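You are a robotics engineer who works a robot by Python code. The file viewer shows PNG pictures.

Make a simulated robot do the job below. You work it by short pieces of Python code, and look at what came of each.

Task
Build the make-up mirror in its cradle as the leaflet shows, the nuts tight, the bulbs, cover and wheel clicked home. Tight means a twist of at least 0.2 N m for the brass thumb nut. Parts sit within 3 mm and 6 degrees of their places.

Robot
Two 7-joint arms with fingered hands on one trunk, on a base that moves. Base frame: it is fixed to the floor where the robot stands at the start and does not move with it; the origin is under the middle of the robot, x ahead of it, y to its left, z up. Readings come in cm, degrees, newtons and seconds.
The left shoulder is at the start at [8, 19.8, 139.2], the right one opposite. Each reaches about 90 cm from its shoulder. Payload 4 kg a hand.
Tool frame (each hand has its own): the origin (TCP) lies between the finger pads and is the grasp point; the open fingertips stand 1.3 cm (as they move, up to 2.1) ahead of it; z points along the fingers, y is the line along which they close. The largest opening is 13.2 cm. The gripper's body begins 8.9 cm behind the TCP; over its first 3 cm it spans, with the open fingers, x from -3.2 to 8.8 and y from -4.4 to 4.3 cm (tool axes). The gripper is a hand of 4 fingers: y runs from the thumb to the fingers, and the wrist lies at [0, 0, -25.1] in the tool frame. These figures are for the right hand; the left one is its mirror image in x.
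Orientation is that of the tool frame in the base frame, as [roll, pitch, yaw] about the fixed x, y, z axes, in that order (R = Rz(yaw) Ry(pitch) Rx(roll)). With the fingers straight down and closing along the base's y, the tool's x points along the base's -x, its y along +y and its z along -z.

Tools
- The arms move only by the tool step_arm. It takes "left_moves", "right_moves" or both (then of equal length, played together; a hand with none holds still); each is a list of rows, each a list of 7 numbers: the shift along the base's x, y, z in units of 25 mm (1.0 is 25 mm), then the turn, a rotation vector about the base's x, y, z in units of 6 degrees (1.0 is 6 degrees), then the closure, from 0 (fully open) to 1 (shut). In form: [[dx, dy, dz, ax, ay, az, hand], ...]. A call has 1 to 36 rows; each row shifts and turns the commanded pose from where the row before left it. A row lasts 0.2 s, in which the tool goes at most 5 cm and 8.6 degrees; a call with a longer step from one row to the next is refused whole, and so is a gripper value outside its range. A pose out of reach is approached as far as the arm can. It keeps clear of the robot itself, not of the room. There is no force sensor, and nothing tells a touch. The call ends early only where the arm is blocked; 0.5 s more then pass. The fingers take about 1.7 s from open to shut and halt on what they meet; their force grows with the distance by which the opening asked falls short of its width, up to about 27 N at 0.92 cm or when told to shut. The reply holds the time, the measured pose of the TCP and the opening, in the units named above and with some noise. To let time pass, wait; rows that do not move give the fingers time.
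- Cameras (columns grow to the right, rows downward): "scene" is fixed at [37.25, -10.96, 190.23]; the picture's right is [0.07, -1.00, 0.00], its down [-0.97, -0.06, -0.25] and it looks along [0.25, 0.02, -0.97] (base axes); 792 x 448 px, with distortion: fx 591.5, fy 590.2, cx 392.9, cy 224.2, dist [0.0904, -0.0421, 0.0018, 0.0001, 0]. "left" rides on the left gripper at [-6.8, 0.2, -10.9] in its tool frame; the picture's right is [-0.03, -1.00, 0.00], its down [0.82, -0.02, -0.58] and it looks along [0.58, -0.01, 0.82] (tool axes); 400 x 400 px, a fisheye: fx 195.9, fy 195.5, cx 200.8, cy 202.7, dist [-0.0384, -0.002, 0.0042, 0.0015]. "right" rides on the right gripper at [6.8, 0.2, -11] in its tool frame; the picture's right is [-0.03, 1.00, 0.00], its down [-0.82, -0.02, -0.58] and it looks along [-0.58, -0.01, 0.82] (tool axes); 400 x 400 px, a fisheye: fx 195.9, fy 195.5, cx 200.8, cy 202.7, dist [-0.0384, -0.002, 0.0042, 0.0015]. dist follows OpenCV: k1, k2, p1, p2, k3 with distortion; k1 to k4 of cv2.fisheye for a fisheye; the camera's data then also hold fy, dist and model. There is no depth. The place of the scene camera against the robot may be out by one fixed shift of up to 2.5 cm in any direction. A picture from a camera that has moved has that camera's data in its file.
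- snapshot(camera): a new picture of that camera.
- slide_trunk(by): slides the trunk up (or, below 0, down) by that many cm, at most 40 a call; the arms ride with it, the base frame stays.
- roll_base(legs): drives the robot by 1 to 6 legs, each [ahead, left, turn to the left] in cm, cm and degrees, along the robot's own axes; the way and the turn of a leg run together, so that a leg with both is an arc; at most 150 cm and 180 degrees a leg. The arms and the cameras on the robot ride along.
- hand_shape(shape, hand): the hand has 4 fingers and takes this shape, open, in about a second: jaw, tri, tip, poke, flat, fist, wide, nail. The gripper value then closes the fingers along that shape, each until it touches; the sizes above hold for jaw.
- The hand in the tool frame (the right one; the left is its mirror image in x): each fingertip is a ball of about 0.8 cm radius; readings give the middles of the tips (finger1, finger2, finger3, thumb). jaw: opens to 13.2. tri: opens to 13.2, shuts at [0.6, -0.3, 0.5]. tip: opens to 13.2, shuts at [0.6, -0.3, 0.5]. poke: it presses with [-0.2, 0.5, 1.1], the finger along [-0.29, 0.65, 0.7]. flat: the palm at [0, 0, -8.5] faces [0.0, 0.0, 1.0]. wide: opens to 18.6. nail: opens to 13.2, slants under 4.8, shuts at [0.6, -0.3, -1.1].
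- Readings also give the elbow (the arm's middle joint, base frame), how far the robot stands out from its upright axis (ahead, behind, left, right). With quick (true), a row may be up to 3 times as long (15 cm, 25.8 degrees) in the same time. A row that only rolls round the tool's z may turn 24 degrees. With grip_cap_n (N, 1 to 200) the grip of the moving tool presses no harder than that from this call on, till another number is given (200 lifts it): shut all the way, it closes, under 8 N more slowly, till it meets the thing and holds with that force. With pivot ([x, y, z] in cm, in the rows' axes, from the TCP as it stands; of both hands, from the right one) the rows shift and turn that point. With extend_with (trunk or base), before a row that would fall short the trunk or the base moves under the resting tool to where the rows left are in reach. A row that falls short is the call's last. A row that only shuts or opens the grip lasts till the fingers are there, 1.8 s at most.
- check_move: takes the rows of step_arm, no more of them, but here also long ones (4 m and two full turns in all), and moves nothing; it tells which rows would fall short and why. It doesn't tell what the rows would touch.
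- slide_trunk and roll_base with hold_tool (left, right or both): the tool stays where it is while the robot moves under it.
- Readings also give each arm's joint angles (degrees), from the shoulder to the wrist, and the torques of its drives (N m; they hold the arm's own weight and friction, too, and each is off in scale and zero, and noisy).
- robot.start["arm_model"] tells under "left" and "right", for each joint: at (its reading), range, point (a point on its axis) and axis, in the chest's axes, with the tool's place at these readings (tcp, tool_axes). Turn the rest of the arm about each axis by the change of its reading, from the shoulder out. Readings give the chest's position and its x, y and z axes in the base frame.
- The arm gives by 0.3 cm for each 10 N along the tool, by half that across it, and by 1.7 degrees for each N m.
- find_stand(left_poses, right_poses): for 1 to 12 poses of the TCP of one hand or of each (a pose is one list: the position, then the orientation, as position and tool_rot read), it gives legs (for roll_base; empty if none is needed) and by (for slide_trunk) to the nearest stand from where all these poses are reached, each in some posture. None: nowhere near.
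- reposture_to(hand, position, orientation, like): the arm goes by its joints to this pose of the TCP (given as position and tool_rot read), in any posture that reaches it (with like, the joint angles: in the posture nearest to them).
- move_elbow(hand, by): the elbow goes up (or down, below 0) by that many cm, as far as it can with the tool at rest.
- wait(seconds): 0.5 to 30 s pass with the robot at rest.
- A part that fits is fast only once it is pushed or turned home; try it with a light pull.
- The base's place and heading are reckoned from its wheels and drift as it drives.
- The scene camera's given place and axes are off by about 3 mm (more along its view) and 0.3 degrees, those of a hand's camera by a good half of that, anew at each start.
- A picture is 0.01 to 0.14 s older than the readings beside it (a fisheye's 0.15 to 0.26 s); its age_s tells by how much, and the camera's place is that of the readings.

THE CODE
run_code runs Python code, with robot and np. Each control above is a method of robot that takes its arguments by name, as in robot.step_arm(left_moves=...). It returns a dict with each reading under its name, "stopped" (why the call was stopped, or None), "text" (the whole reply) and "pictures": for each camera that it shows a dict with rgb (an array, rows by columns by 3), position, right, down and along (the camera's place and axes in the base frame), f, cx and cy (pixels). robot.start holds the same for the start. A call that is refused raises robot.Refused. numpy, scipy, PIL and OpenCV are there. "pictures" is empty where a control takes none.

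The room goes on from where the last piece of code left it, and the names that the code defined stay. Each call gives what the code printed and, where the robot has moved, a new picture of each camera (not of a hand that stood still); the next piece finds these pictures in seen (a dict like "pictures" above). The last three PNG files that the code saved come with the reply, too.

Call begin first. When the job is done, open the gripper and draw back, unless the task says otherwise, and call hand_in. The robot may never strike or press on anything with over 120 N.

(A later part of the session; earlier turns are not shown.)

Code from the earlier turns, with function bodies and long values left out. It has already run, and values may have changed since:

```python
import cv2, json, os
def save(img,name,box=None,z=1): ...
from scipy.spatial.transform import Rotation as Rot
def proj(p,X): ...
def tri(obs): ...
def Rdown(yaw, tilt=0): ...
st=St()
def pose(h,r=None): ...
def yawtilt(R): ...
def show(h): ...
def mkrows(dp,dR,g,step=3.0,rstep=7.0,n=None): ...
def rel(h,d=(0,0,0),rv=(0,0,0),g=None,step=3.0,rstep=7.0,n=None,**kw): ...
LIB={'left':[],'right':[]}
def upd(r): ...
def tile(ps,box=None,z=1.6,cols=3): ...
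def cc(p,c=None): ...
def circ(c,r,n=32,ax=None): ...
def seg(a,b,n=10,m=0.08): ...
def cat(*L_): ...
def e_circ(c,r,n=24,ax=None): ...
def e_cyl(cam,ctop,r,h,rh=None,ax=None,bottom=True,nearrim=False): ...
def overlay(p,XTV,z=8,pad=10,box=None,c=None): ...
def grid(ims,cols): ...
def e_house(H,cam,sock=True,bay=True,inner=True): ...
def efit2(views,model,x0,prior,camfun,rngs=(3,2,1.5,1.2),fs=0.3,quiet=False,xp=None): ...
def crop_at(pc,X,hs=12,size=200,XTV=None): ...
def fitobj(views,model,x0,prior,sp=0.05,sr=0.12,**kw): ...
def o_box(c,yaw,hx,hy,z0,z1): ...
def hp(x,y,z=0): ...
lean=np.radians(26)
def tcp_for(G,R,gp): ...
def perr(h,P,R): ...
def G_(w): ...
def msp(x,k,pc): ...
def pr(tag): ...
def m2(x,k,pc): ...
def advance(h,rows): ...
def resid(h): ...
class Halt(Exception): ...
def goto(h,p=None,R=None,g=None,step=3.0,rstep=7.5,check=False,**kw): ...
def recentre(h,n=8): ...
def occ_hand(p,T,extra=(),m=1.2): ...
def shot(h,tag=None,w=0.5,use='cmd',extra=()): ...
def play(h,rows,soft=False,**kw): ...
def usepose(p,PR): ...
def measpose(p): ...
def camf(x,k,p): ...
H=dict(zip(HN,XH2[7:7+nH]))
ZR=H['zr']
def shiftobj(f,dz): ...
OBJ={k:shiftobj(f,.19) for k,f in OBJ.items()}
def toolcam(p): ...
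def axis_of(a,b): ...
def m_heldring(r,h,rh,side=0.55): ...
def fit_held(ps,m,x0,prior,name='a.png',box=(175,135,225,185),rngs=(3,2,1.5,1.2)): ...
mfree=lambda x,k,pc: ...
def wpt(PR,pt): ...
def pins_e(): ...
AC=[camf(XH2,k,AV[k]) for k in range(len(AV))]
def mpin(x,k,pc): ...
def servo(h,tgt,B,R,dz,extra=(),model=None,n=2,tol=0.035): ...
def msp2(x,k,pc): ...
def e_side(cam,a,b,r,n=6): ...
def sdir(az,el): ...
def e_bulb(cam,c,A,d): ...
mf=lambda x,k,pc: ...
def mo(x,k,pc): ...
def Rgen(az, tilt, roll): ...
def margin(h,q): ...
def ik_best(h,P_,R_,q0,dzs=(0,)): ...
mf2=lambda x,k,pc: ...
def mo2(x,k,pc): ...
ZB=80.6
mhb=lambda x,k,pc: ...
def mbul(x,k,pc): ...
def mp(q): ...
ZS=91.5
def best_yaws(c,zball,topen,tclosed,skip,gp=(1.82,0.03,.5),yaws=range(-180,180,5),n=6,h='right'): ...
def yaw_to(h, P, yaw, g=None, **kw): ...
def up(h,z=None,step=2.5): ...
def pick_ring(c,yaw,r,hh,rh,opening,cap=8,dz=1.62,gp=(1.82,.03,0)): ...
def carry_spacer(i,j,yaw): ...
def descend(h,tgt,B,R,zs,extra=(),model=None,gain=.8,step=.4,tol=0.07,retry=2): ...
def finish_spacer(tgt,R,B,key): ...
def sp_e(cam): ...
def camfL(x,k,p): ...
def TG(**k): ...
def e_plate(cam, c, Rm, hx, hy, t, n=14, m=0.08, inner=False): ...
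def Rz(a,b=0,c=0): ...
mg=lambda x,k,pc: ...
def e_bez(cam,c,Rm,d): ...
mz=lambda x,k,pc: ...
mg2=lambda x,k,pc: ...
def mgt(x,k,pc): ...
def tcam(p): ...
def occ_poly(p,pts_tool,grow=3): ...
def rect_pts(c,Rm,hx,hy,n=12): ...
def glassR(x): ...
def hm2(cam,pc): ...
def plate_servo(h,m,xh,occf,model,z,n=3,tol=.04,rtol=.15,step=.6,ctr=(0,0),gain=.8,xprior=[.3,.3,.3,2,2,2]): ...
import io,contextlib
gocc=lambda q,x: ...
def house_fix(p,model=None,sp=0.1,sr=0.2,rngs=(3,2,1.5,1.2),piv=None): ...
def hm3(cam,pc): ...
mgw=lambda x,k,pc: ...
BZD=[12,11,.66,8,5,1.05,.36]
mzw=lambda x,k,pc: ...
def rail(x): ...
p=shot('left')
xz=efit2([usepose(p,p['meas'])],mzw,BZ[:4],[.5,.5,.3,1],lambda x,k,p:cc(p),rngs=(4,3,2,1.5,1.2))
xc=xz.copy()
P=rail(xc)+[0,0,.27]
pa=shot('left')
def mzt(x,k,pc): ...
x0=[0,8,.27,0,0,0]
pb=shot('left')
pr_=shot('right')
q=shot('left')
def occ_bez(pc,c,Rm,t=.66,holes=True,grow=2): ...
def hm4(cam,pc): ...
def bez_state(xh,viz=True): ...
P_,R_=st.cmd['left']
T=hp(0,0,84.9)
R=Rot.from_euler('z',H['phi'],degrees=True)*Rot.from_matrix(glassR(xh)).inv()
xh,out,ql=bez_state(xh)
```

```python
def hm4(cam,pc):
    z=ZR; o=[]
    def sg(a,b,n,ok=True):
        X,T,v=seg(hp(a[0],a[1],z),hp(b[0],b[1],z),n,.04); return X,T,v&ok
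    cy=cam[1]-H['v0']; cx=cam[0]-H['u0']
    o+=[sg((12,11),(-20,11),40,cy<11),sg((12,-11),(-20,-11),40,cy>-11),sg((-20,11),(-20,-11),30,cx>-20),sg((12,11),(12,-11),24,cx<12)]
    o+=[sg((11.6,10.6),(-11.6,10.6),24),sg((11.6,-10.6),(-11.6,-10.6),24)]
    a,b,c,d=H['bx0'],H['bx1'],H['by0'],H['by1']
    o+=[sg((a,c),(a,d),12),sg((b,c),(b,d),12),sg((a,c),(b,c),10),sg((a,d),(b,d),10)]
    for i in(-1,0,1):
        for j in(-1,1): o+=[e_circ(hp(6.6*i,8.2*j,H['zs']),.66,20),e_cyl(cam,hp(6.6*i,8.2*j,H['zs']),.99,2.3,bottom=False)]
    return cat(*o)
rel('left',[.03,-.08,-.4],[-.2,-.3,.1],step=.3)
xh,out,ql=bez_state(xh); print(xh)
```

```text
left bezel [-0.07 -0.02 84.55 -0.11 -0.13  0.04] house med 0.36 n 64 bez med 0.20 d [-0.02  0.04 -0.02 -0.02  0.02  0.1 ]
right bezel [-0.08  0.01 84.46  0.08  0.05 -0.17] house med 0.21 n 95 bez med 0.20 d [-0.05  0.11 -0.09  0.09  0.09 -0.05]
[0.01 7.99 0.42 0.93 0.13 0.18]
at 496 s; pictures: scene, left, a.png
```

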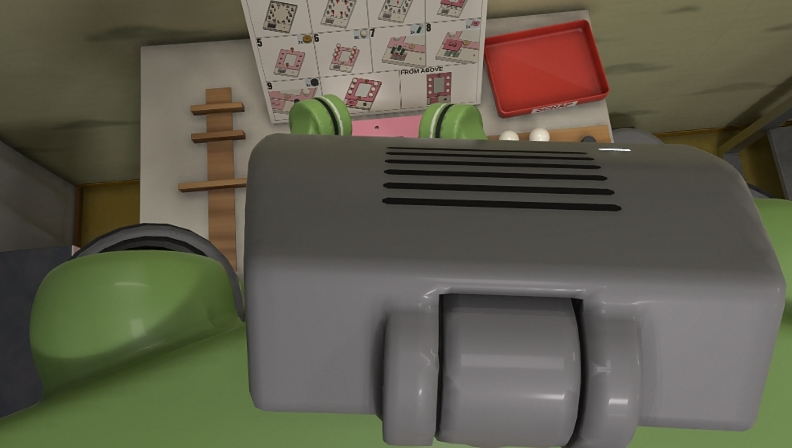

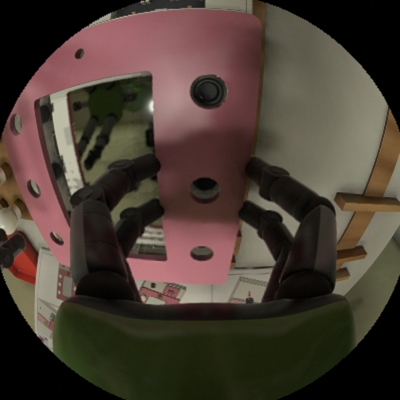

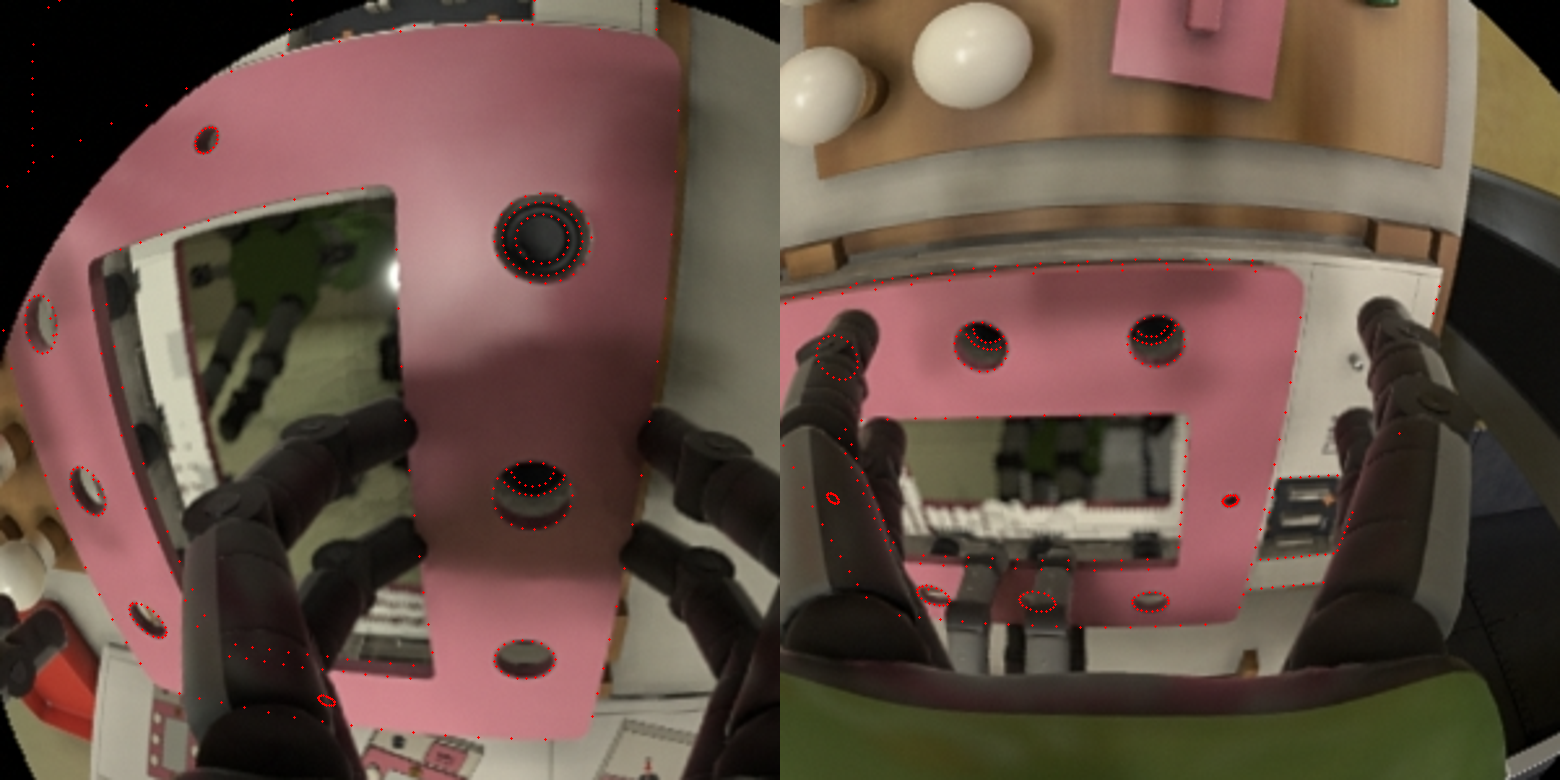

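```python
rel('left',[.07,0,-.15],step=.2)
for i in range(3):
    xh,out,ql=bez_state(xh); e=np.mean(out,0); print('  held',xh,'dev',ql['dev'])
    if abs(xh[3]-.93)>.6 or abs(xh[4]-.13)>.6: print('contact?'); break
    rel('left',[-e[0]*.6,-e[1]*.6,0],[0,0,-e[5]*.5]) if np.hypot(e[0],e[1])>.04 else None
    rel('left',[0,0,-.35],step=.15)
xh,out,ql=bez_state(xh); print('  held',xh,'dev',ql['dev'])
```

```text
left bezel [-0.03  0.04 84.46 -0.01 -0.07 -0.32] house med 0.41 n 75 bez med 0.18 d [-0.01  0.04  0.05 -0.05  0.08 -0.33]
right bezel [-0.01  0.   84.33 -0.07 -0.05 -0.27] house med 0.19 n 99 bez med 0.24 d [-0.04  0.13 -0.1   0.09  0.08 -0.01]
  held [0.01 7.99 0.42 0.97 0.17 0.17] dev [-0.09  0.11  0.05  0.13  0.04  0.15]
left bezel [ 0.08 -0.1  83.96  0.08  0.5   0.01] house med 0.36 n 78 bez med 0.17 d [ 0.08  0.03 -0.01  0.13  0.63  0.08]
right bezel [ 0.16 -0.25 84.22 -0.2   0.07  0.45] house med 0.28 n 80 bez med 0.20 d [ 0.12 -0.07  0.22 -0.1  -0.03  0.22]
  held [0.01 7.99 0.42 0.93 0.14 0.19] dev [-0.12 -0.02 -0.02  0.04  0.03  0.1 ]
left bezel [-0.03  0.13 83.75 -0.39  0.06 -0.14] house med 0.45 n 79 bez med 0.20 d [ 0.01 -0.   -0.04 -0.46  0.11 -0.33]
right bezel [ 0.11 -0.07 83.83 -0.1   0.19  0.45] house med 0.28 n 84 bez med 0.20 d [ 0.12 -0.06  0.18 -0.09  0.05  0.23]
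  held [ 0.03  7.98  0.42  0.99  0.18 -0.13] dev [-0.04  0.13  0.07  0.08  0.08  0.11]
left bezel [ 0.03  0.13 83.22 -0.15  0.28  0.14] house med 0.30 n 62 bez med 0.21 d [-0.01  0.08 -0.13 -0.1   0.29 -0.2 ]
right bezel [ 0.01  0.03 83.22 -0.02  0.19  0.22] house med 0.25 n 101 bez med 0.22 d [-0.1   0.13 -0.06  0.03 -0.01 -0.08]
  held [ 0.03  7.98  0.42  1.05  0.15 -0.18] dev [ 0.03  0.06  0.01 -0.12  0.1   0.29]
at 505 s; pictures: scene, left, a.png
```

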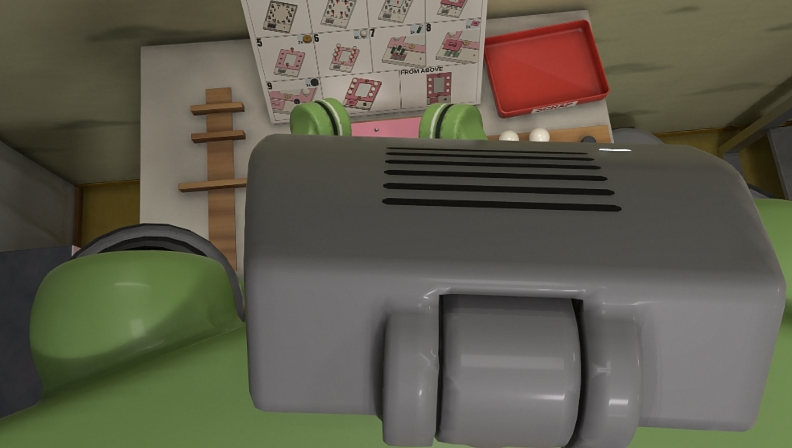

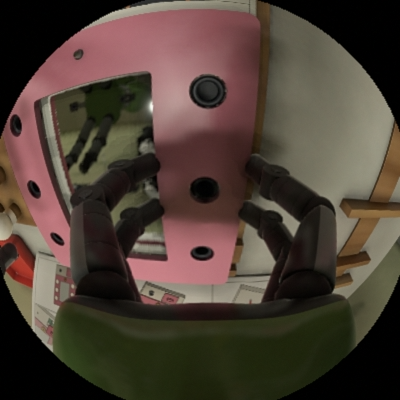

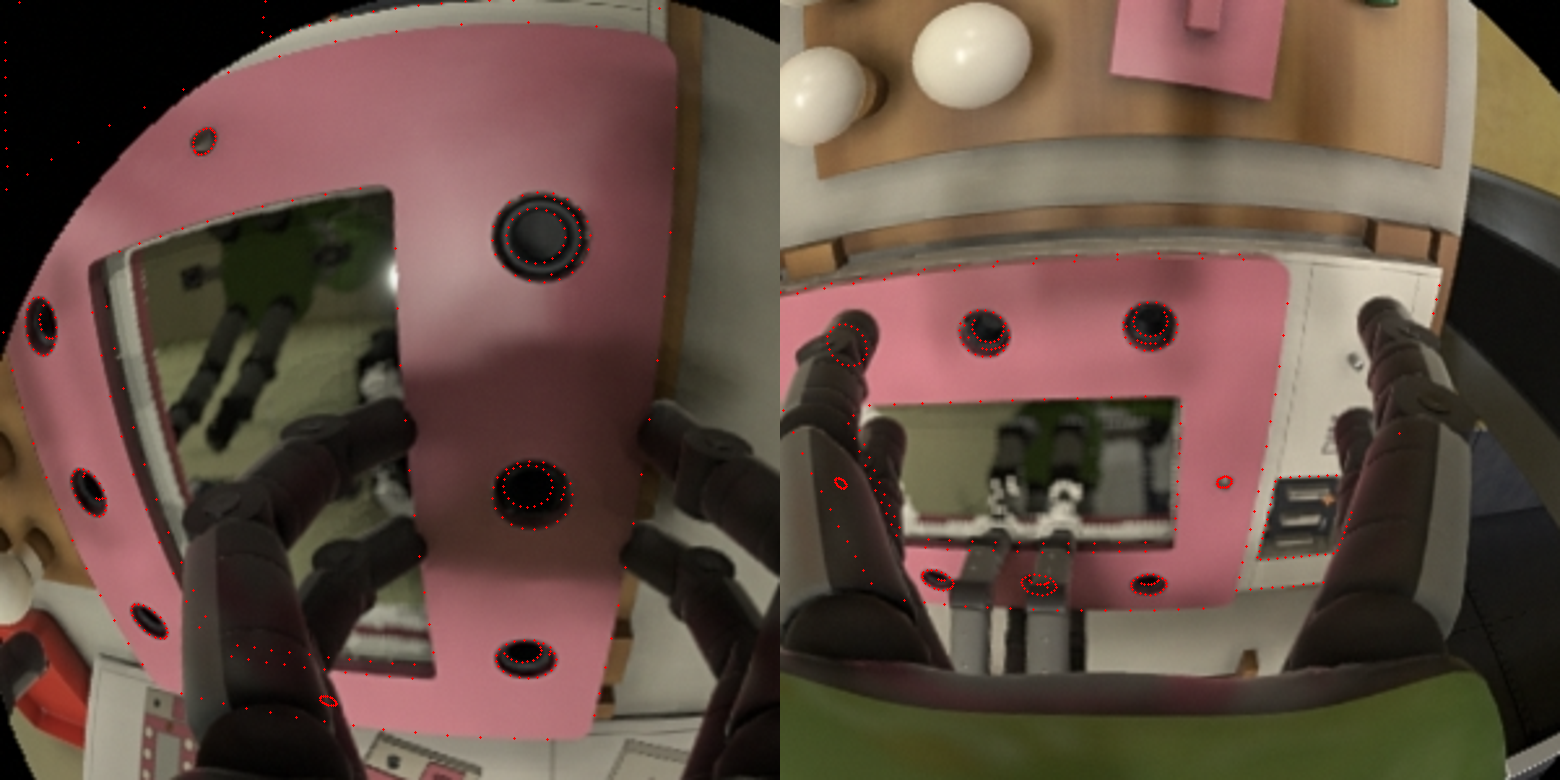

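```python
rel('left',[0,-.03,-.2],step=.1); xh,out,ql=bez_state(xh,False); print('  held',xh,'dev',ql['dev'])
rel('left',g=G_(6.4),grip_cap_n=10); rel('left',g=G_(7)); rel('left',[0,0,2.5],step=.5)
ql=shot('left'); qr=shot('right')
def e_final(cam,pc,bay=True):
    z=ZR
    def sg(a,b,n,ok=True):
        X,T,v=seg(hp(a[0],a[1],z),hp(b[0],b[1],z),n,.04); return X,T,v&ok
    cy=cam[1]-H['v0']; cx=cam[0]-H['u0']
    o=[sg((-12.5,11),(-20,11),14),sg((-12.5,-11),(-20,-11),14),sg((-20,11),(-20,-11),30)]
    a,b,c,d=H['bx0'],H['bx1'],H['by0'],H['by1']
    if bay: o+=[sg((a,c),(a,d),12),sg((b,c),(b,d),12),sg((a,c),(b,c),10),sg((a,d),(b,d),10)]
    return cat(*o)
goto('left',[66,-6,91]); goto('left',[66,12,92]); 
goto('right',[66,-20,90]); V2=[shot('right')]; yaw_to('right',[64,-18,90],0); V2.append(shot('right')); goto('right',[72,-18,88]); V2.append(shot('right'))
V2=[usepose(q,q['meas']) for q in V2]
mfin=lambda x,k,pc: cat(e_final(pc['position'],pc),e_bez(pc['position'],hp(x[0],x[1],x[2]),Rz(H['phi']+x[3],x[4],x[5]),BZD))
x=fitobj(V2,mfin,[0,0,82.67,0,0,0],[.3,.3,.3,1,1,1],sp=.06,sr=.13); print(x,st.sd[:6]); print(st.pert); XBZ=x.copy()
save(grid([overlay(c,mfin(x,0,c),z=2.6,box=(50,0,350,290)) for c in st.cams[1:]],2),'a.png')
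```

```text
left bezel [ 0.01  0.12 83.17 -0.13  0.15  0.06] house med 0.35 n 58 bez med 0.24 d [-0.01  0.03 -0.06  0.07  0.15 -0.3 ]
right bezel [ 0.01  0.08 83.07 -0.04  0.08  0.23] house med 0.20 n 97 bez med 0.23 d [-0.06  0.13 -0.08  0.06  0.01 -0.04]
  held [ 0.03  7.98  0.42  1.06  0.14 -0.15] dev [ 0.01  0.14  0.1  -0.26  0.1   0.34]
fit n 900 med|r| 0.20
[ 0.05  0.03 82.72  0.02  0.01 -0.1 ] [0.01 0.01 0.02 0.05 0.07 0.06]
[[-0.09  0.01  0.05  0.03  0.04 -0.11]
 [ 0.04  0.03 -0.01 -0.07  0.04 -0.  ]
 [-0.03  0.02 -0.03  0.01  0.06 -0.1 ]]
at 520 s; pictures: scene, right, left, a.png
```

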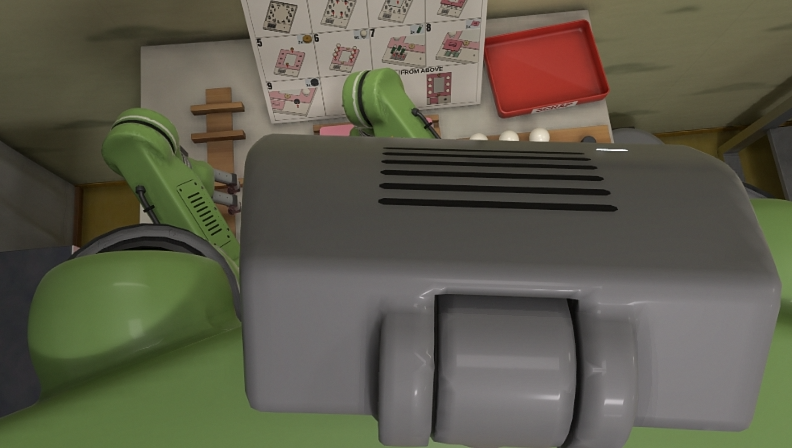

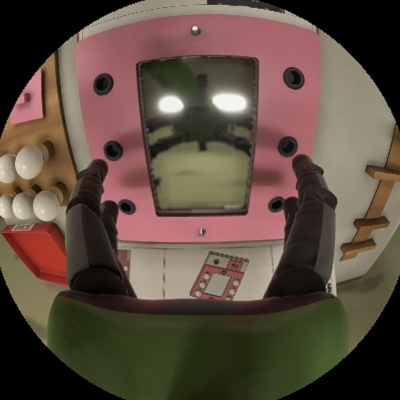

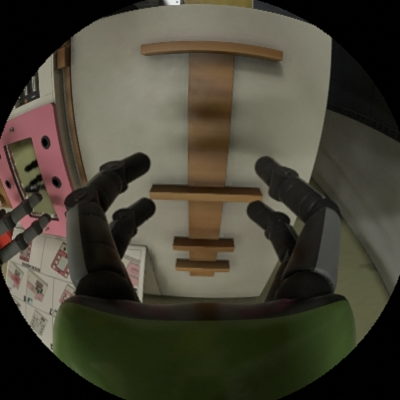

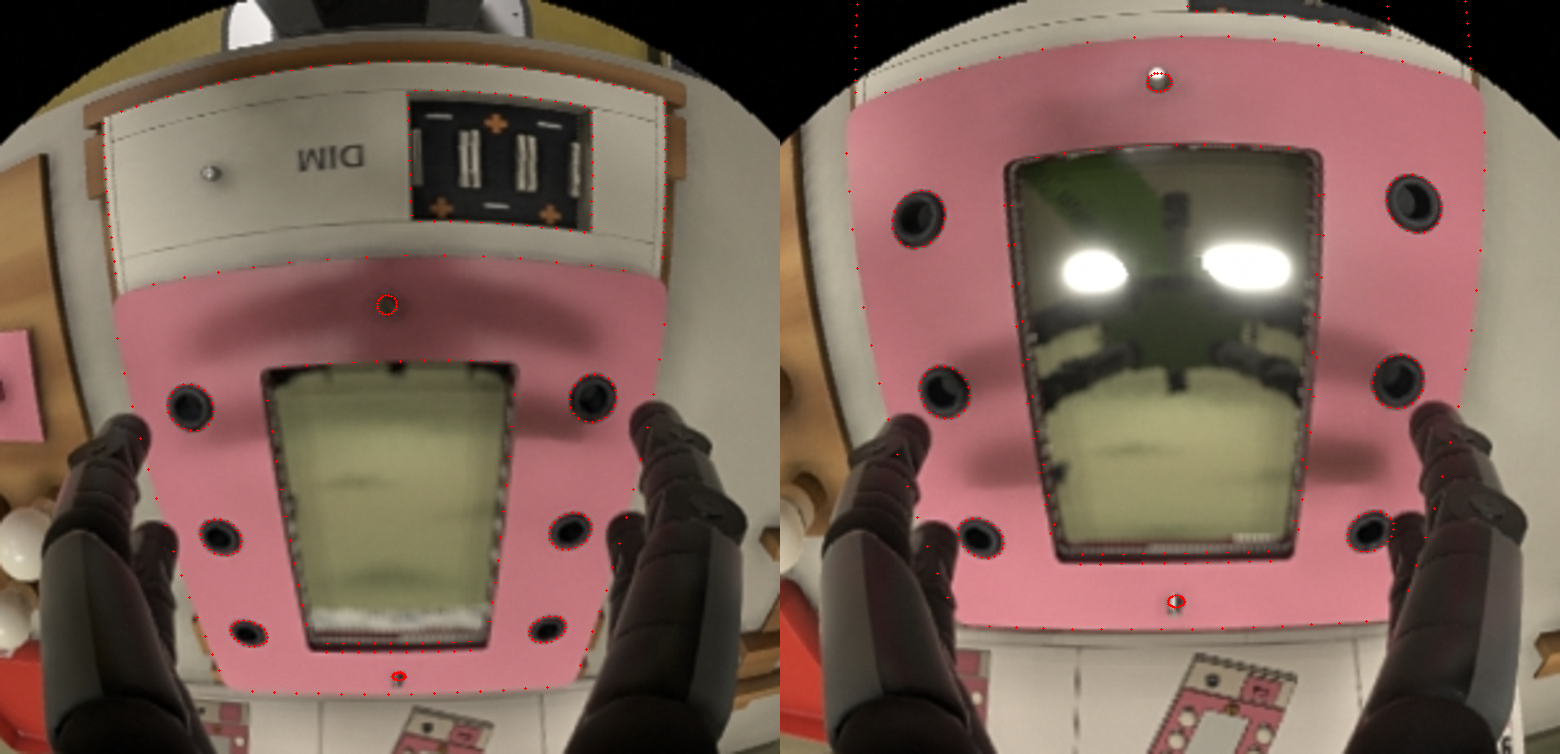

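```python
ZT=XBZ[2]; CAMS=st.cams
BZC=hp(XBZ[0],XBZ[1],ZT); BZR=Rz(H['phi']+XBZ[3])
st.hm=lambda cam,pc: cat(e_final(cam,pc),e_bez(cam,BZC,BZR,BZD))
def mstud(x,k,pc):
    cam=pc['position']; o=[]
    for i in(-1,1):
        c=hp(10.2*i,0,x[0]); X,T,N=circ(c,x[1],16); o.append((X,T,(N*(cam-X)).sum(1)<0)); o.append(e_side(cam,c-[0,0,.6],c,x[1],4))
    return cat(*o)
xs_=efit2(CAMS+AC[:7],mstud,[83.4,.27],[.5,.1],lambda x,k,p:p,rngs=(2,1.5,1.2)); print(xs_)
ims=[crop_at(c,hp(10.2*i,0,83),10,240,mstud(xs_,0,c)) for i in(1,-1) for c in CAMS+AC[:3]]
save(grid(ims,6),'a.png')
print('leaflet corner',TG(v1=(679,235),v2=(1308,296),v0=(178,312)))
print(tri([(cc(usepose(LIB['left'][0],measpose(LIB['left'][0]))),(60+114/4,40+337/4)),(cc(usepose(LIB['left'][1],measpose(LIB['left'][1]))),(60+505/4,40+316/4))]))
OBJ['bezel']=o_box(BZC,0,12,11,80,ZT-.2)
for k in list(OBJ):
    if k[:4] in('srib','erib','sock','boss','wall') or k[:2]=='sp': OBJ.pop(k)
for n_,c in(('n1',[56.5,-49.7]),('n2',[65.24,-56.95])): print(n_,best_yaws(c,ZB+1.05,2.55,2.0,[n_],n=8))
```

```text
fit n 240 med|r| 0.41
[83.41  0.23]
leaflet corner (array([84.92,  2.35, 80.51]), [0.6, 0.2, 0.3])
(array([84.98,  2.46, 80.54]), [0.2, 0.2])
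n1 [((0.69, 'bat1'), 40), ((0.63, 'bat2'), -25), ((0.56, 'bat2'), -30), ((0.55, 'bat1'), 35), ((0.54, 'bat2'), -20), ((0.46, 'bat2'), -15), ((0.46, 'bat2'), -180), ((0.43, 'bat2'), 0)]
n2 [((0.57, 'bat3'), -95), ((0.52, 'bat3'), -100), ((0.41, 'bat3'), -90), ((0.3, 'bat3'), -105), ((0.24, 'bat3'), -85), ((0.08, 'bat3'), -110), ((0.07, 'bat3'), -80), ((0.05, 'bat3'), 80)]
at 520 s; pictures: a.png
```

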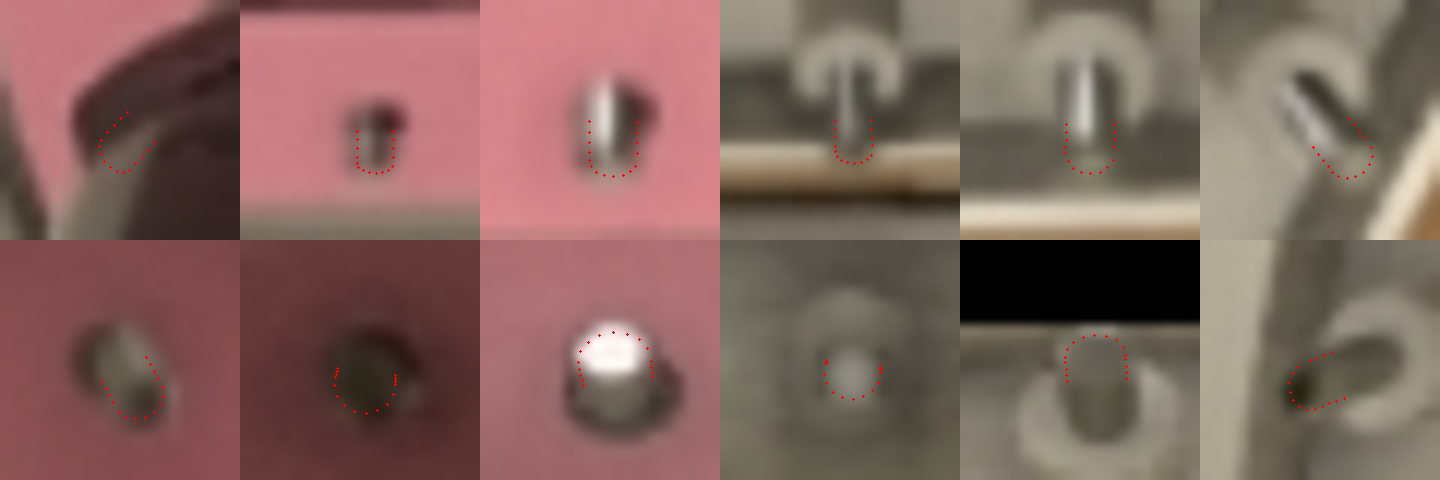

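```python
l0,l1=[cc(usepose(q,measpose(q))) for q in LIB['left'][:2]]
for a,b in(((106,160),(538,138)),((727,108),(1062,218)),((289,125),(740,152))):
    X,e=tri([(l0,(60+a[0]/4,40+a[1]/4)),(l1,(60+b[0]/4,40+b[1]/4))]); print(X,e,np.degrees(np.arctan2(X[0]-84.95,X[2]-80.5)))
OBJ['leaflet']=lambda X: np.maximum(-((X[:,0]-84.9)*np.cos(lean)-(X[:,2]-80.5)*np.sin(lean)),np.abs(X[:,1]+18.3)-21)
st.cmd['right']=pose('right'); up('right')
pb=pick_ring(np.array([56.5,-49.7]),-27,1.25,1.15,.3,3.5,cap=12,dz=1.72)
```

```text
[89.29  1.11 87.89] [0.1, 0.1] 30.429983187147215
[ 89.49 -23.82  88.2 ] [0.2, 0.1] 30.506946868009347
[89.3  -7.34 87.79] [0.3, 0.3] 30.8086431098457
fit n 43 med|r| 0.28
seen [ 56.61 -49.59] dev [-0.05 -0.14 -0.02  0.04 -0.43 -0.02] [29.0, -33.6, 24.3, 109.7, 136.8, 124.4, 44.0]
[ 0.01  0.    0.09  0.05 -0.48  0.11]
[[ 1.78  1.66  0.31]
 [-1.83  0.45  0.35]
 [-1.74 -0.61  0.42]
 [ 1.8  -1.88  0.39]]
at 533 s; pictures: scene, right, a.png
```

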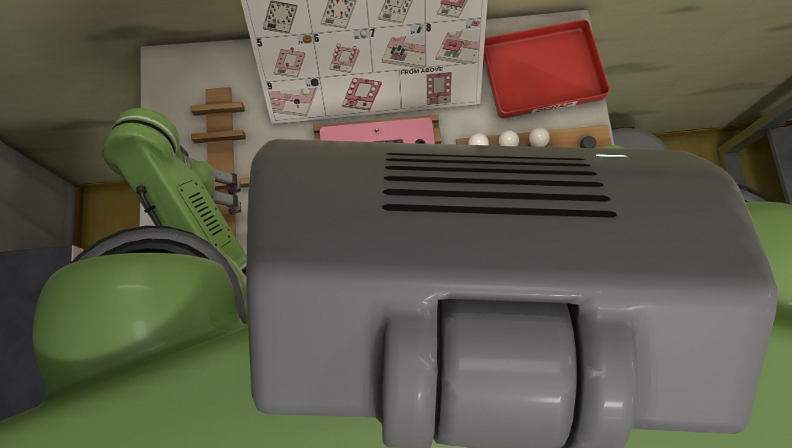

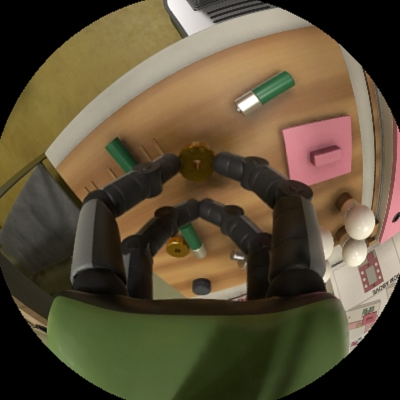

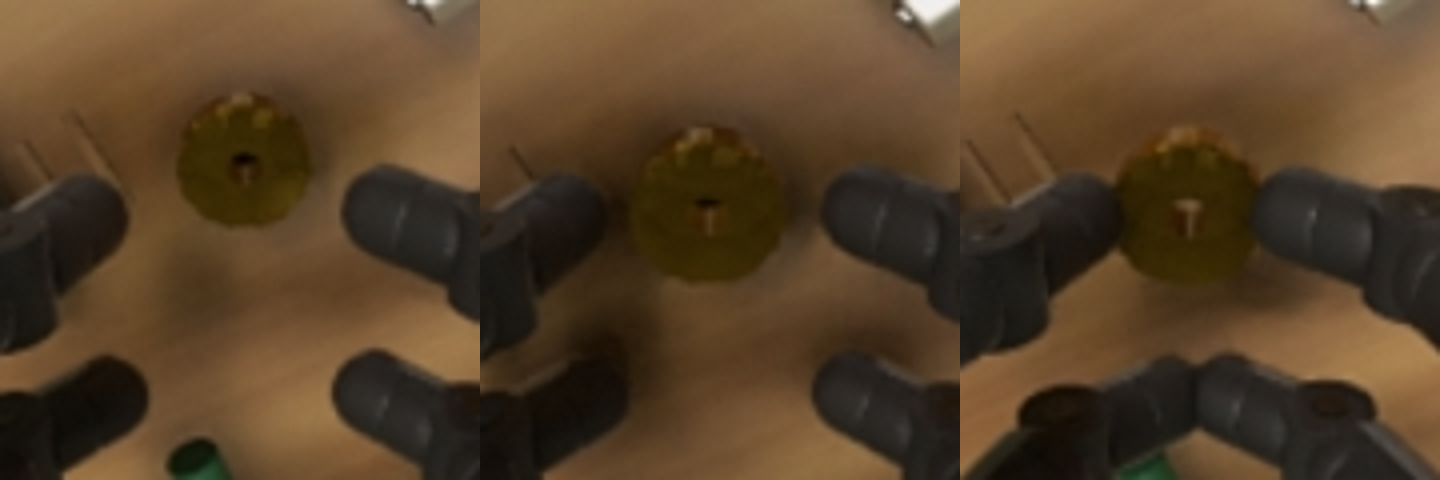

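```python
lean=np.radians(30); OBJ.pop('n1')
HELDN=[(1.85,0,1.0,1.4)]
def m_nut(x,k,pc): return m_heldring(x[5],x[6],x[7])(x,k,pc)
def carry_nut(i,yaw):
    h='right'; tgt=hp(10.2*i,0,83.45); R=Rdown(yaw); B=np.array([1.9,0,1.65])
    up(h); P=tcp_for(tgt+[0,0,7],R,B); yaw_to(h,[P[0],P[1],ZS],yaw); goto(h,tcp_for(tgt+[0,0,3],R,B),R,step=2)
    ps=[shot(h,extra=HELDN) for _ in range(2)]; house_fix(ps[-1],rngs=(4,3,2,1.5,1.2)); st.cmd[h]=ps[-1]['true']; print(st.r['right_joint angles'])
    x=fit_held(ps,m_nut,[1.9,-.05,0.55,0,0,1.25,1.15,.3],[.5,.5,.06,10,10,.05,.05,.05],box=(170,130,230,190))
    B=x[:3]-axis_of(x[3],x[4])*x[6]; print('B',B)
    return tgt,R,B,x
tgt,R,B,xn=carry_nut(-1,215)
```

```text
STOPPED: stopped in row 5 (right hand): the arm was blocked (arm near the robot's body); the commanded pose is now the measured one
OFF right [ -0.18  -7.71   0.09   0.09  -0.19 -57.87]
Traceback (most recent call last):
  File "code83", line 7, in carry_nut
    up(h); P=tcp_for(tgt+[0,0,7],R,B); yaw_to(h,[P[0],P[1],ZS],yaw); goto(h,tcp_for(tgt+[0,0,3],R,B),R,step=2)
                                       ~~~~~~^^^^^^^^^^^^^^^^^^^^^^
  File "code55", line 15, in yaw_to
    for i in range(1,n+1): goto(h,P0+(np.array(P)-P0)*i/n,Rdown(y0+(yaw-y0)*i/n),g=g,rstep=8.3,**kw)
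                           ~~~~^^^^^^^^^^^^^^^^^^^^^^^^^^^^^^^^^^^^^^^^^^^^^^^^^^^^^^^^^^^^^^^^^^^^^
  File "code34", line 31, in goto
    return play(h,rows,**kw)
  File "code39", line 10, in play
    if not soft: raise Halt('move fell short')
                 ^^^^^^^^^^^^^^^^^^^^^^^^^^^^^
Halt: move fell short
at 535 s; pictures: scene, right
```

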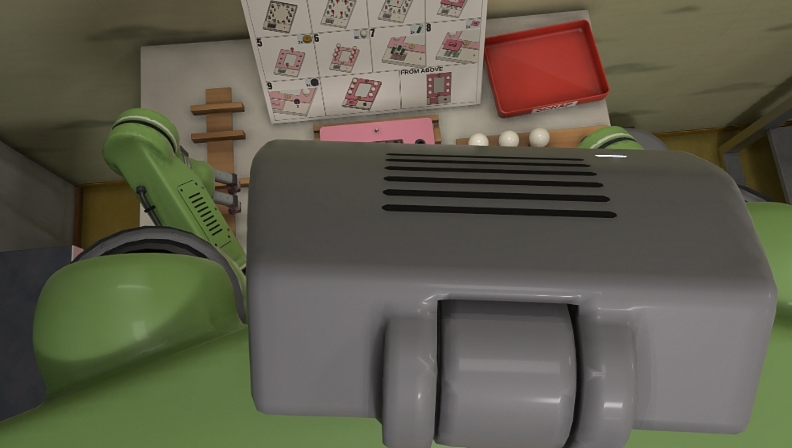

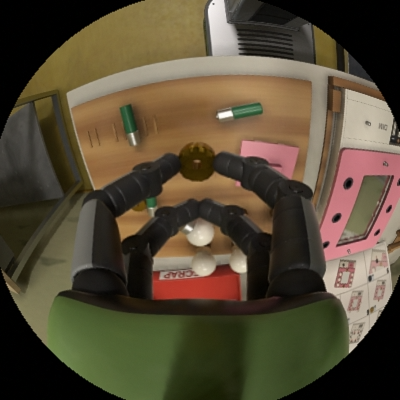

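```python
show('right'); print(st.r['right_elbow'])
st.yaw['right']=yawtilt(st.cmd['right'][1])[0]
yaw_to('right',[68,-44,ZS],st.yaw['right']); yaw_to('right',[68,-22,ZS],100); show('right')
tgt,R,B,xn=carry_nut(-1,215)
```

```text
right p [ 58.14 -47.72  91.59] yaw,tilt,roll [-4.2  0.2  0. ] w 1.6 q [21.4, -42.4, 38.6, 113.6, 125.1, 141.3, 17.4] t 534.9
[35.67, -31.11, 109.93]
right p [ 68.16 -22.1   91.27] yaw,tilt,roll [100.   -0.1  -0.1] w 1.6 q [-31.6, -21.9, 48.0, 82.9, 126.0, 139.8, -32.8] t 540.0
fix [-0.07 -0.04 -0.05 -0.    0.28 -0.51] vs meas [-0.06 -0.05 -0.04  0.12 -0.05 -0.07] med 0.18 n 192
[-46.1, -39.9, 59.0, 80.7, 136.6, 124.5, -122.6]
fit n 122 med|r| 0.15
held [ 1.85 -0.02  0.55  0.24  5.13  1.25  1.11  0.35] sd [0.03 0.01 0.06 0.67 0.69 0.01 0.04 0.01]
B [ 1.84 -0.12  1.66]
at 545 s; pictures: scene, right, a.png
```

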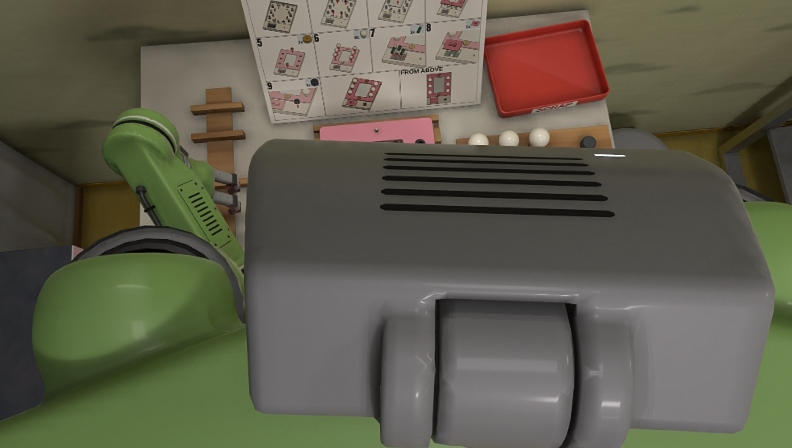

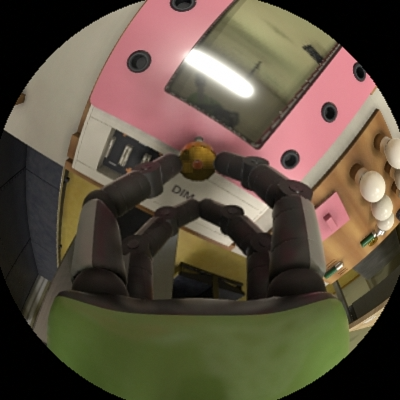

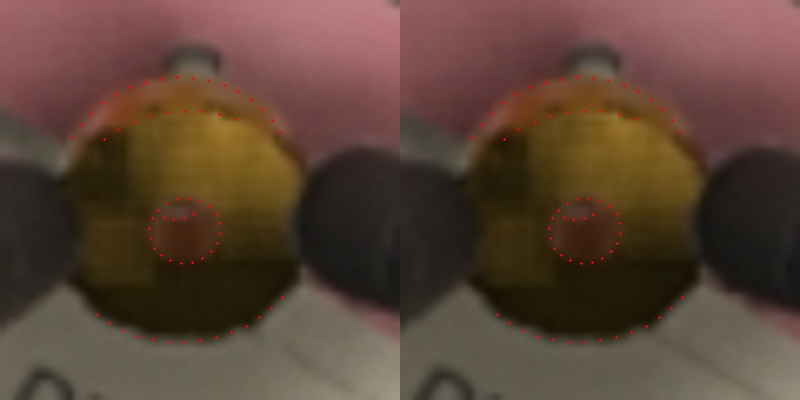

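```python
B=np.array([1.85,-.05,1.67])
ims,e=descend('right',tgt,B,R,[1.0,.3,.05],HELDN,step=.4,tol=.05)
def tq(h='right',n=3):
    T=[]
    for i in range(n): upd(robot.wait(seconds=.5)); T.append(st.r[h+'_joint torques'])
    return np.mean(T,0)
def probe(h,tgt,B,extra,model=None):
    p=shot(h,extra=extra)
    with contextlib.redirect_stdout(io.StringIO()): house_fix(p,model)
    return p,wpt(p['true'],B)-tgt,wpt(p['tool'],B)-tgt
for i in range(5):
    rel('right',[0,0,-.15]); p,e,c=probe('right',tgt,B,HELDN); print(c,e,st.r['right_joint torques'],p['tips'][[0,3]].ravel()); ims.append(p)
    if e[2]-c[2]>.2: break
save(tile(ims,box=(165,125,235,195),z=4,cols=4),'a.png')
```

```text
dz 1.0 err [ 0.1   0.12 -0.  ] med 0.17
 dz 1.0 err [ 0.02 -0.03 -0.01] med 0.16
 dz 0.3 err [ 0.08 -0.03  0.04] med 0.14
 dz 0.3 err [ 0.05  0.04 -0.01] med 0.18
 dz 0.3 err [-0.08  0.   -0.06] med 0.17
 dz 0.05 err [-0.08  0.06 -0.03] med 0.16
 dz 0.05 err [-0.03 -0.   -0.07] med 0.18
[-0.03 -0.   -0.1 ] [-0.03 -0.01 -0.13] [-0.4, 5.48, 9.08, 6.73, 0.22, -0.13, -0.04] [ 1.78  1.67  0.55  1.86 -1.94  0.5 ]
[-0.03 -0.   -0.25] [ 0.01 -0.05 -0.28] [-0.23, 6.74, 10.28, 7.73, -0.08, -0.5, 0.07] [ 1.78  1.67  0.55  1.86 -1.94  0.5 ]
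[-0.03 -0.   -0.4 ] [ 0.02 -0.07 -0.3 ] [-0.11, 5.67, 9.42, 6.98, -0.37, -0.58, 0.02] [ 1.75  1.65  0.48  1.86 -1.94  0.5 ]
[-0.03 -0.   -0.55] [ 0.04 -0.05 -0.39] [0.09, 5.22, 8.59, 6.26, -0.11, -0.71, 0.04] [ 1.75  1.65  0.48  1.86 -1.94  0.5 ]
[-0.03 -0.   -0.7 ] [ 0.04 -0.04 -0.46] [-0.81, 4.08, 7.52, 5.49, 0.24, -0.5, -0.03] [ 1.75  1.65  0.48  1.86 -1.94  0.5 ]
at 558 s; pictures: scene, right, a.png
```

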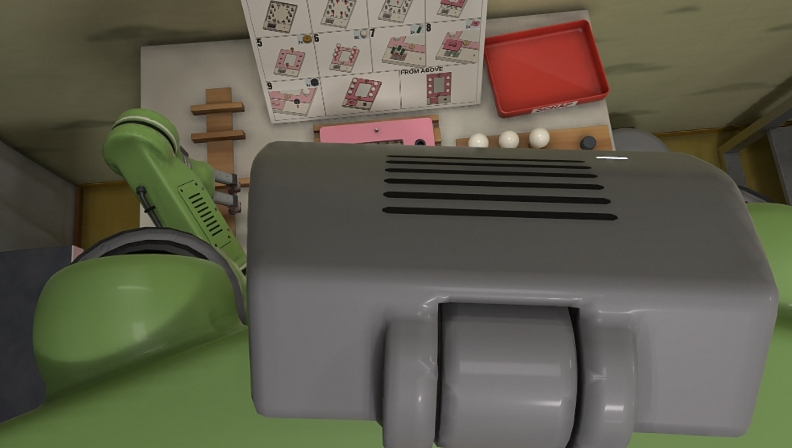

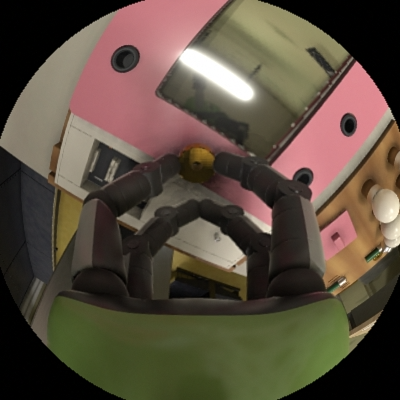

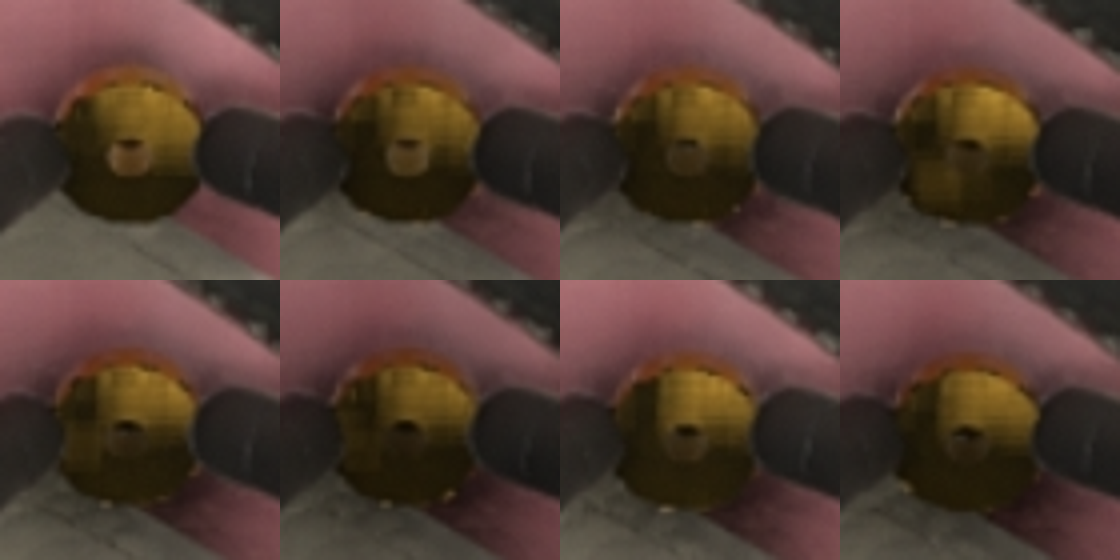

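```python
def turn(h,ax,Bp,y0,y1,z0,z1,rs=7.5,**kw):
    n=max(1,int(np.ceil(abs(y1-y0)/rs))); rows=[]; P0,R0=st.cmd[h]
    for i in range(1,n+1):
        R1=Rdown(y0+(y1-y0)*i/n); P1=tcp_for([ax[0],ax[1],z0+(z1-z0)*i/n],R1,Bp)
        rows+=mkrows(P1-P0,R1*R0.inv(),st.grip[h],n=1); P0,R0=P1,R1
    r=play(h,rows,**kw); st.yaw[h]=y1; return r
def nut_state(tgt,B):
    p,e,c=probe('right',tgt,B,HELDN)
    x=efit2([toolcam(p)],lambda x,k,pc:cat(e_circ(x[:3],.33,20),*[ (lambda X,T,N:(X,T,(np.abs(N[:,1])<.75)))(*circ(np.array(x[:3]),1.25,48)) ]),st.nx,[.3,.3,.3],lambda x,k,p:p,quiet=True)
    top_=wpt(p['true'],x)-tgt+[0,0,tgt[2]-ZT]
    print('yaw %d cmd'%st.yaw['right'],c,'true',e,'nut in hand',x,'top',top_,'drot %.2f'%np.degrees((p['true'][1]*p['tool'][1].inv()).as_rotvec())[2],'T7',st.r['right_joint torques'][6],'T',st.r['right_joint torques'][1:4],'j7',st.r['right_joint angles'][6])
    return p,e,c
st.nx=np.array([1.85,-.05,.5])
rel('right',[0,0,.15]); zc=wpt(st.cmd['right'],B)[2]; ims=[]
p,e,c=nut_state(tgt,B)
for y in range(215,35,-45):
    turn('right',tgt,B,y,y-45,zc,zc-.02); zc-=.02; p,e,c=nut_state(tgt,B); ims.append(p)
    P_,R_=st.cmd['right']; st.cmd['right']=(P_+(e-c)*[.5,.5,0],R_)
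    if abs(st.r['right_joint torques'][6])>.25: break
save(tile(ims,box=(165,125,235,195),z=4,cols=4),'a.png')
```

```text
yaw 215 cmd [-0.03 -0.   -0.55] true [ 0.03 -0.05 -0.44] nut in hand [ 1.92 -0.11  0.21] top [0.04 0.03 1.75] drot 0.48 T7 -0.01 T [4.59, 6.75, 4.49] j7 -119.1
yaw 170 cmd [ 0.    0.   -0.57] true [ 0.01 -0.01 -0.45] nut in hand [ 1.87 -0.02  0.26] top [ 0.03 -0.04  1.68] drot 0.31 T7 0.03 T [5.46, 7.69, 5.87] j7 -73.3
yaw 125 cmd [ 0.    0.   -0.59] true [ 0.04  0.03 -0.43] nut in hand [1.85 0.05 0.42] top [-0.04 -0.02  1.54] drot 0.60 T7 -0.04 T [7.04, 9.07, 6.71] j7 -29.6
yaw 80 cmd [ 0.    0.   -0.61] true [ 0.08 -0.02 -0.45] nut in hand [1.96 0.06 0.21] top [-0.05 -0.11  1.74] drot 0.40 T7 -0.04 T [7.28, 8.51, 6.98] j7 13.1
yaw 35 cmd [ 0.    0.   -0.63] true [ 0.13 -0.03 -0.51] nut in hand [2.04 0.08 0.1 ] top [-0.1  -0.04  1.78] drot 0.08 T7 -0.01 T [7.35, 7.78, 5.78] j7 54.8
at 568 s; pictures: scene, right, a.png
```

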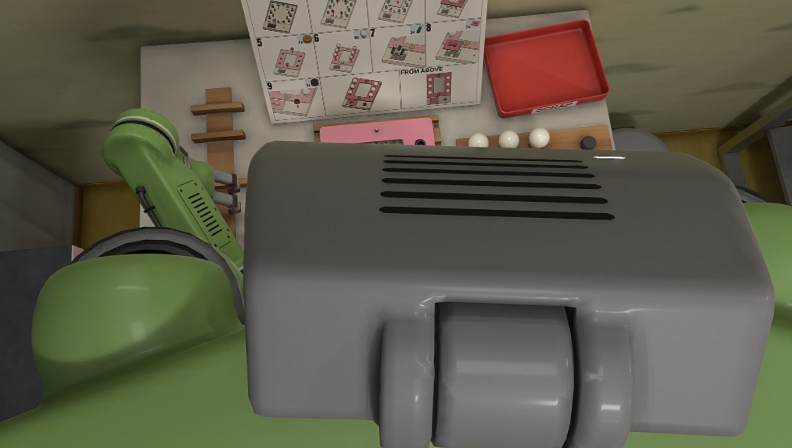

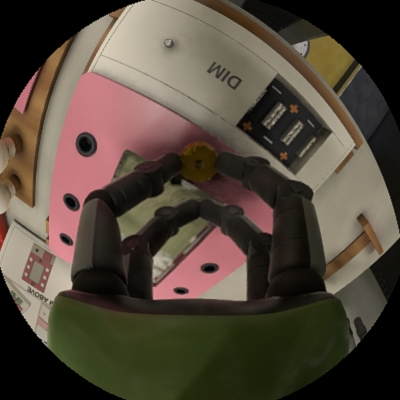

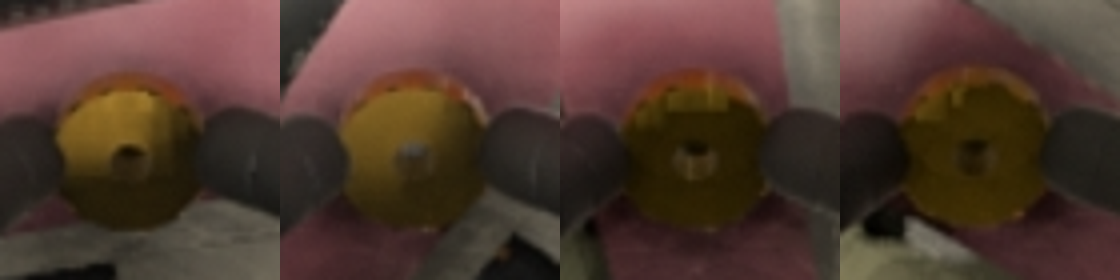

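```python
ims=[]
for y in(35,-5,-45):
    turn('right',tgt,B,y,y-40,zc,zc-.02); zc-=.02; p,e,c=nut_state(tgt,B); ims.append(p)
    P_,R_=st.cmd['right']; st.cmd['right']=(P_+(e-c)*[.5,.5,0],R_)
    if abs(st.r['right_joint torques'][6])>.25: break
rel('right',[0,0,.15]); rel('right',g=G_(3.4)); p=shot('right'); house_fix(p); ims.append(p); VN=[p['cam']]
rel('right',[0,0,2],step=.7)
goto('right',st.cmd['right'][0]+st.cmd['right'][1].apply([4,0,0]),g=G_(7)); p=shot('right'); house_fix(p); VN.append(p['cam']); ims.append(p)
def mnw(x,k,pc): return e_cyl(pc['position'],x[:3],1.25,x[3],.33,nearrim=True)
x=efit2(VN,mnw,[tgt[0],tgt[1],84.1,1.12],[.1,.1,.5,.1],lambda x,k,p:p); print(x-[tgt[0],tgt[1],ZT,0])
save(grid([overlay(c,mnw(x,0,c),z=400,pad=12) for c in VN],2),'a.png')
```

```text
yaw -5 cmd [ 0.    0.   -0.65] true [-0.   -0.04 -0.48] nut in hand [1.93 0.01 0.27] top [-0.07  0.02  1.64] drot 0.66 T7 -0.01 T [6.65, 7.4, 6.17] j7 91.5
yaw -45 cmd [ 0.    0.   -0.67] true [ 0.   -0.03 -0.52] nut in hand [ 1.98 -0.01  0.09] top [-0.06  0.09  1.79] drot 0.13 T7 0.0 T [6.11, 6.9, 5.97] j7 130.9
yaw -85 cmd [ 0.    0.   -0.69] true [-0.03 -0.05 -0.54] nut in hand [ 2.07 -0.02 -0.01] top [-0.02  0.16  1.86] drot 0.42 T7 -0.04 T [5.4, 6.52, 6.48] j7 170.2
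fix [ 0.08 -0.08  0.05  0.3   0.19  0.44] vs meas [-0.1   0.06  0.03  0.06 -0.    0.07] med 0.19 n 234
fix [-0.02 -0.02  0.12  0.15  0.25  0.39] vs meas [-0.1  -0.06 -0.04 -0.03  0.1  -0.1 ] med 0.18 n 277
fit n 102 med|r| 0.15
[-0.01 -0.02  1.48  0.97]
at 580 s; pictures: scene, right, a.png
```

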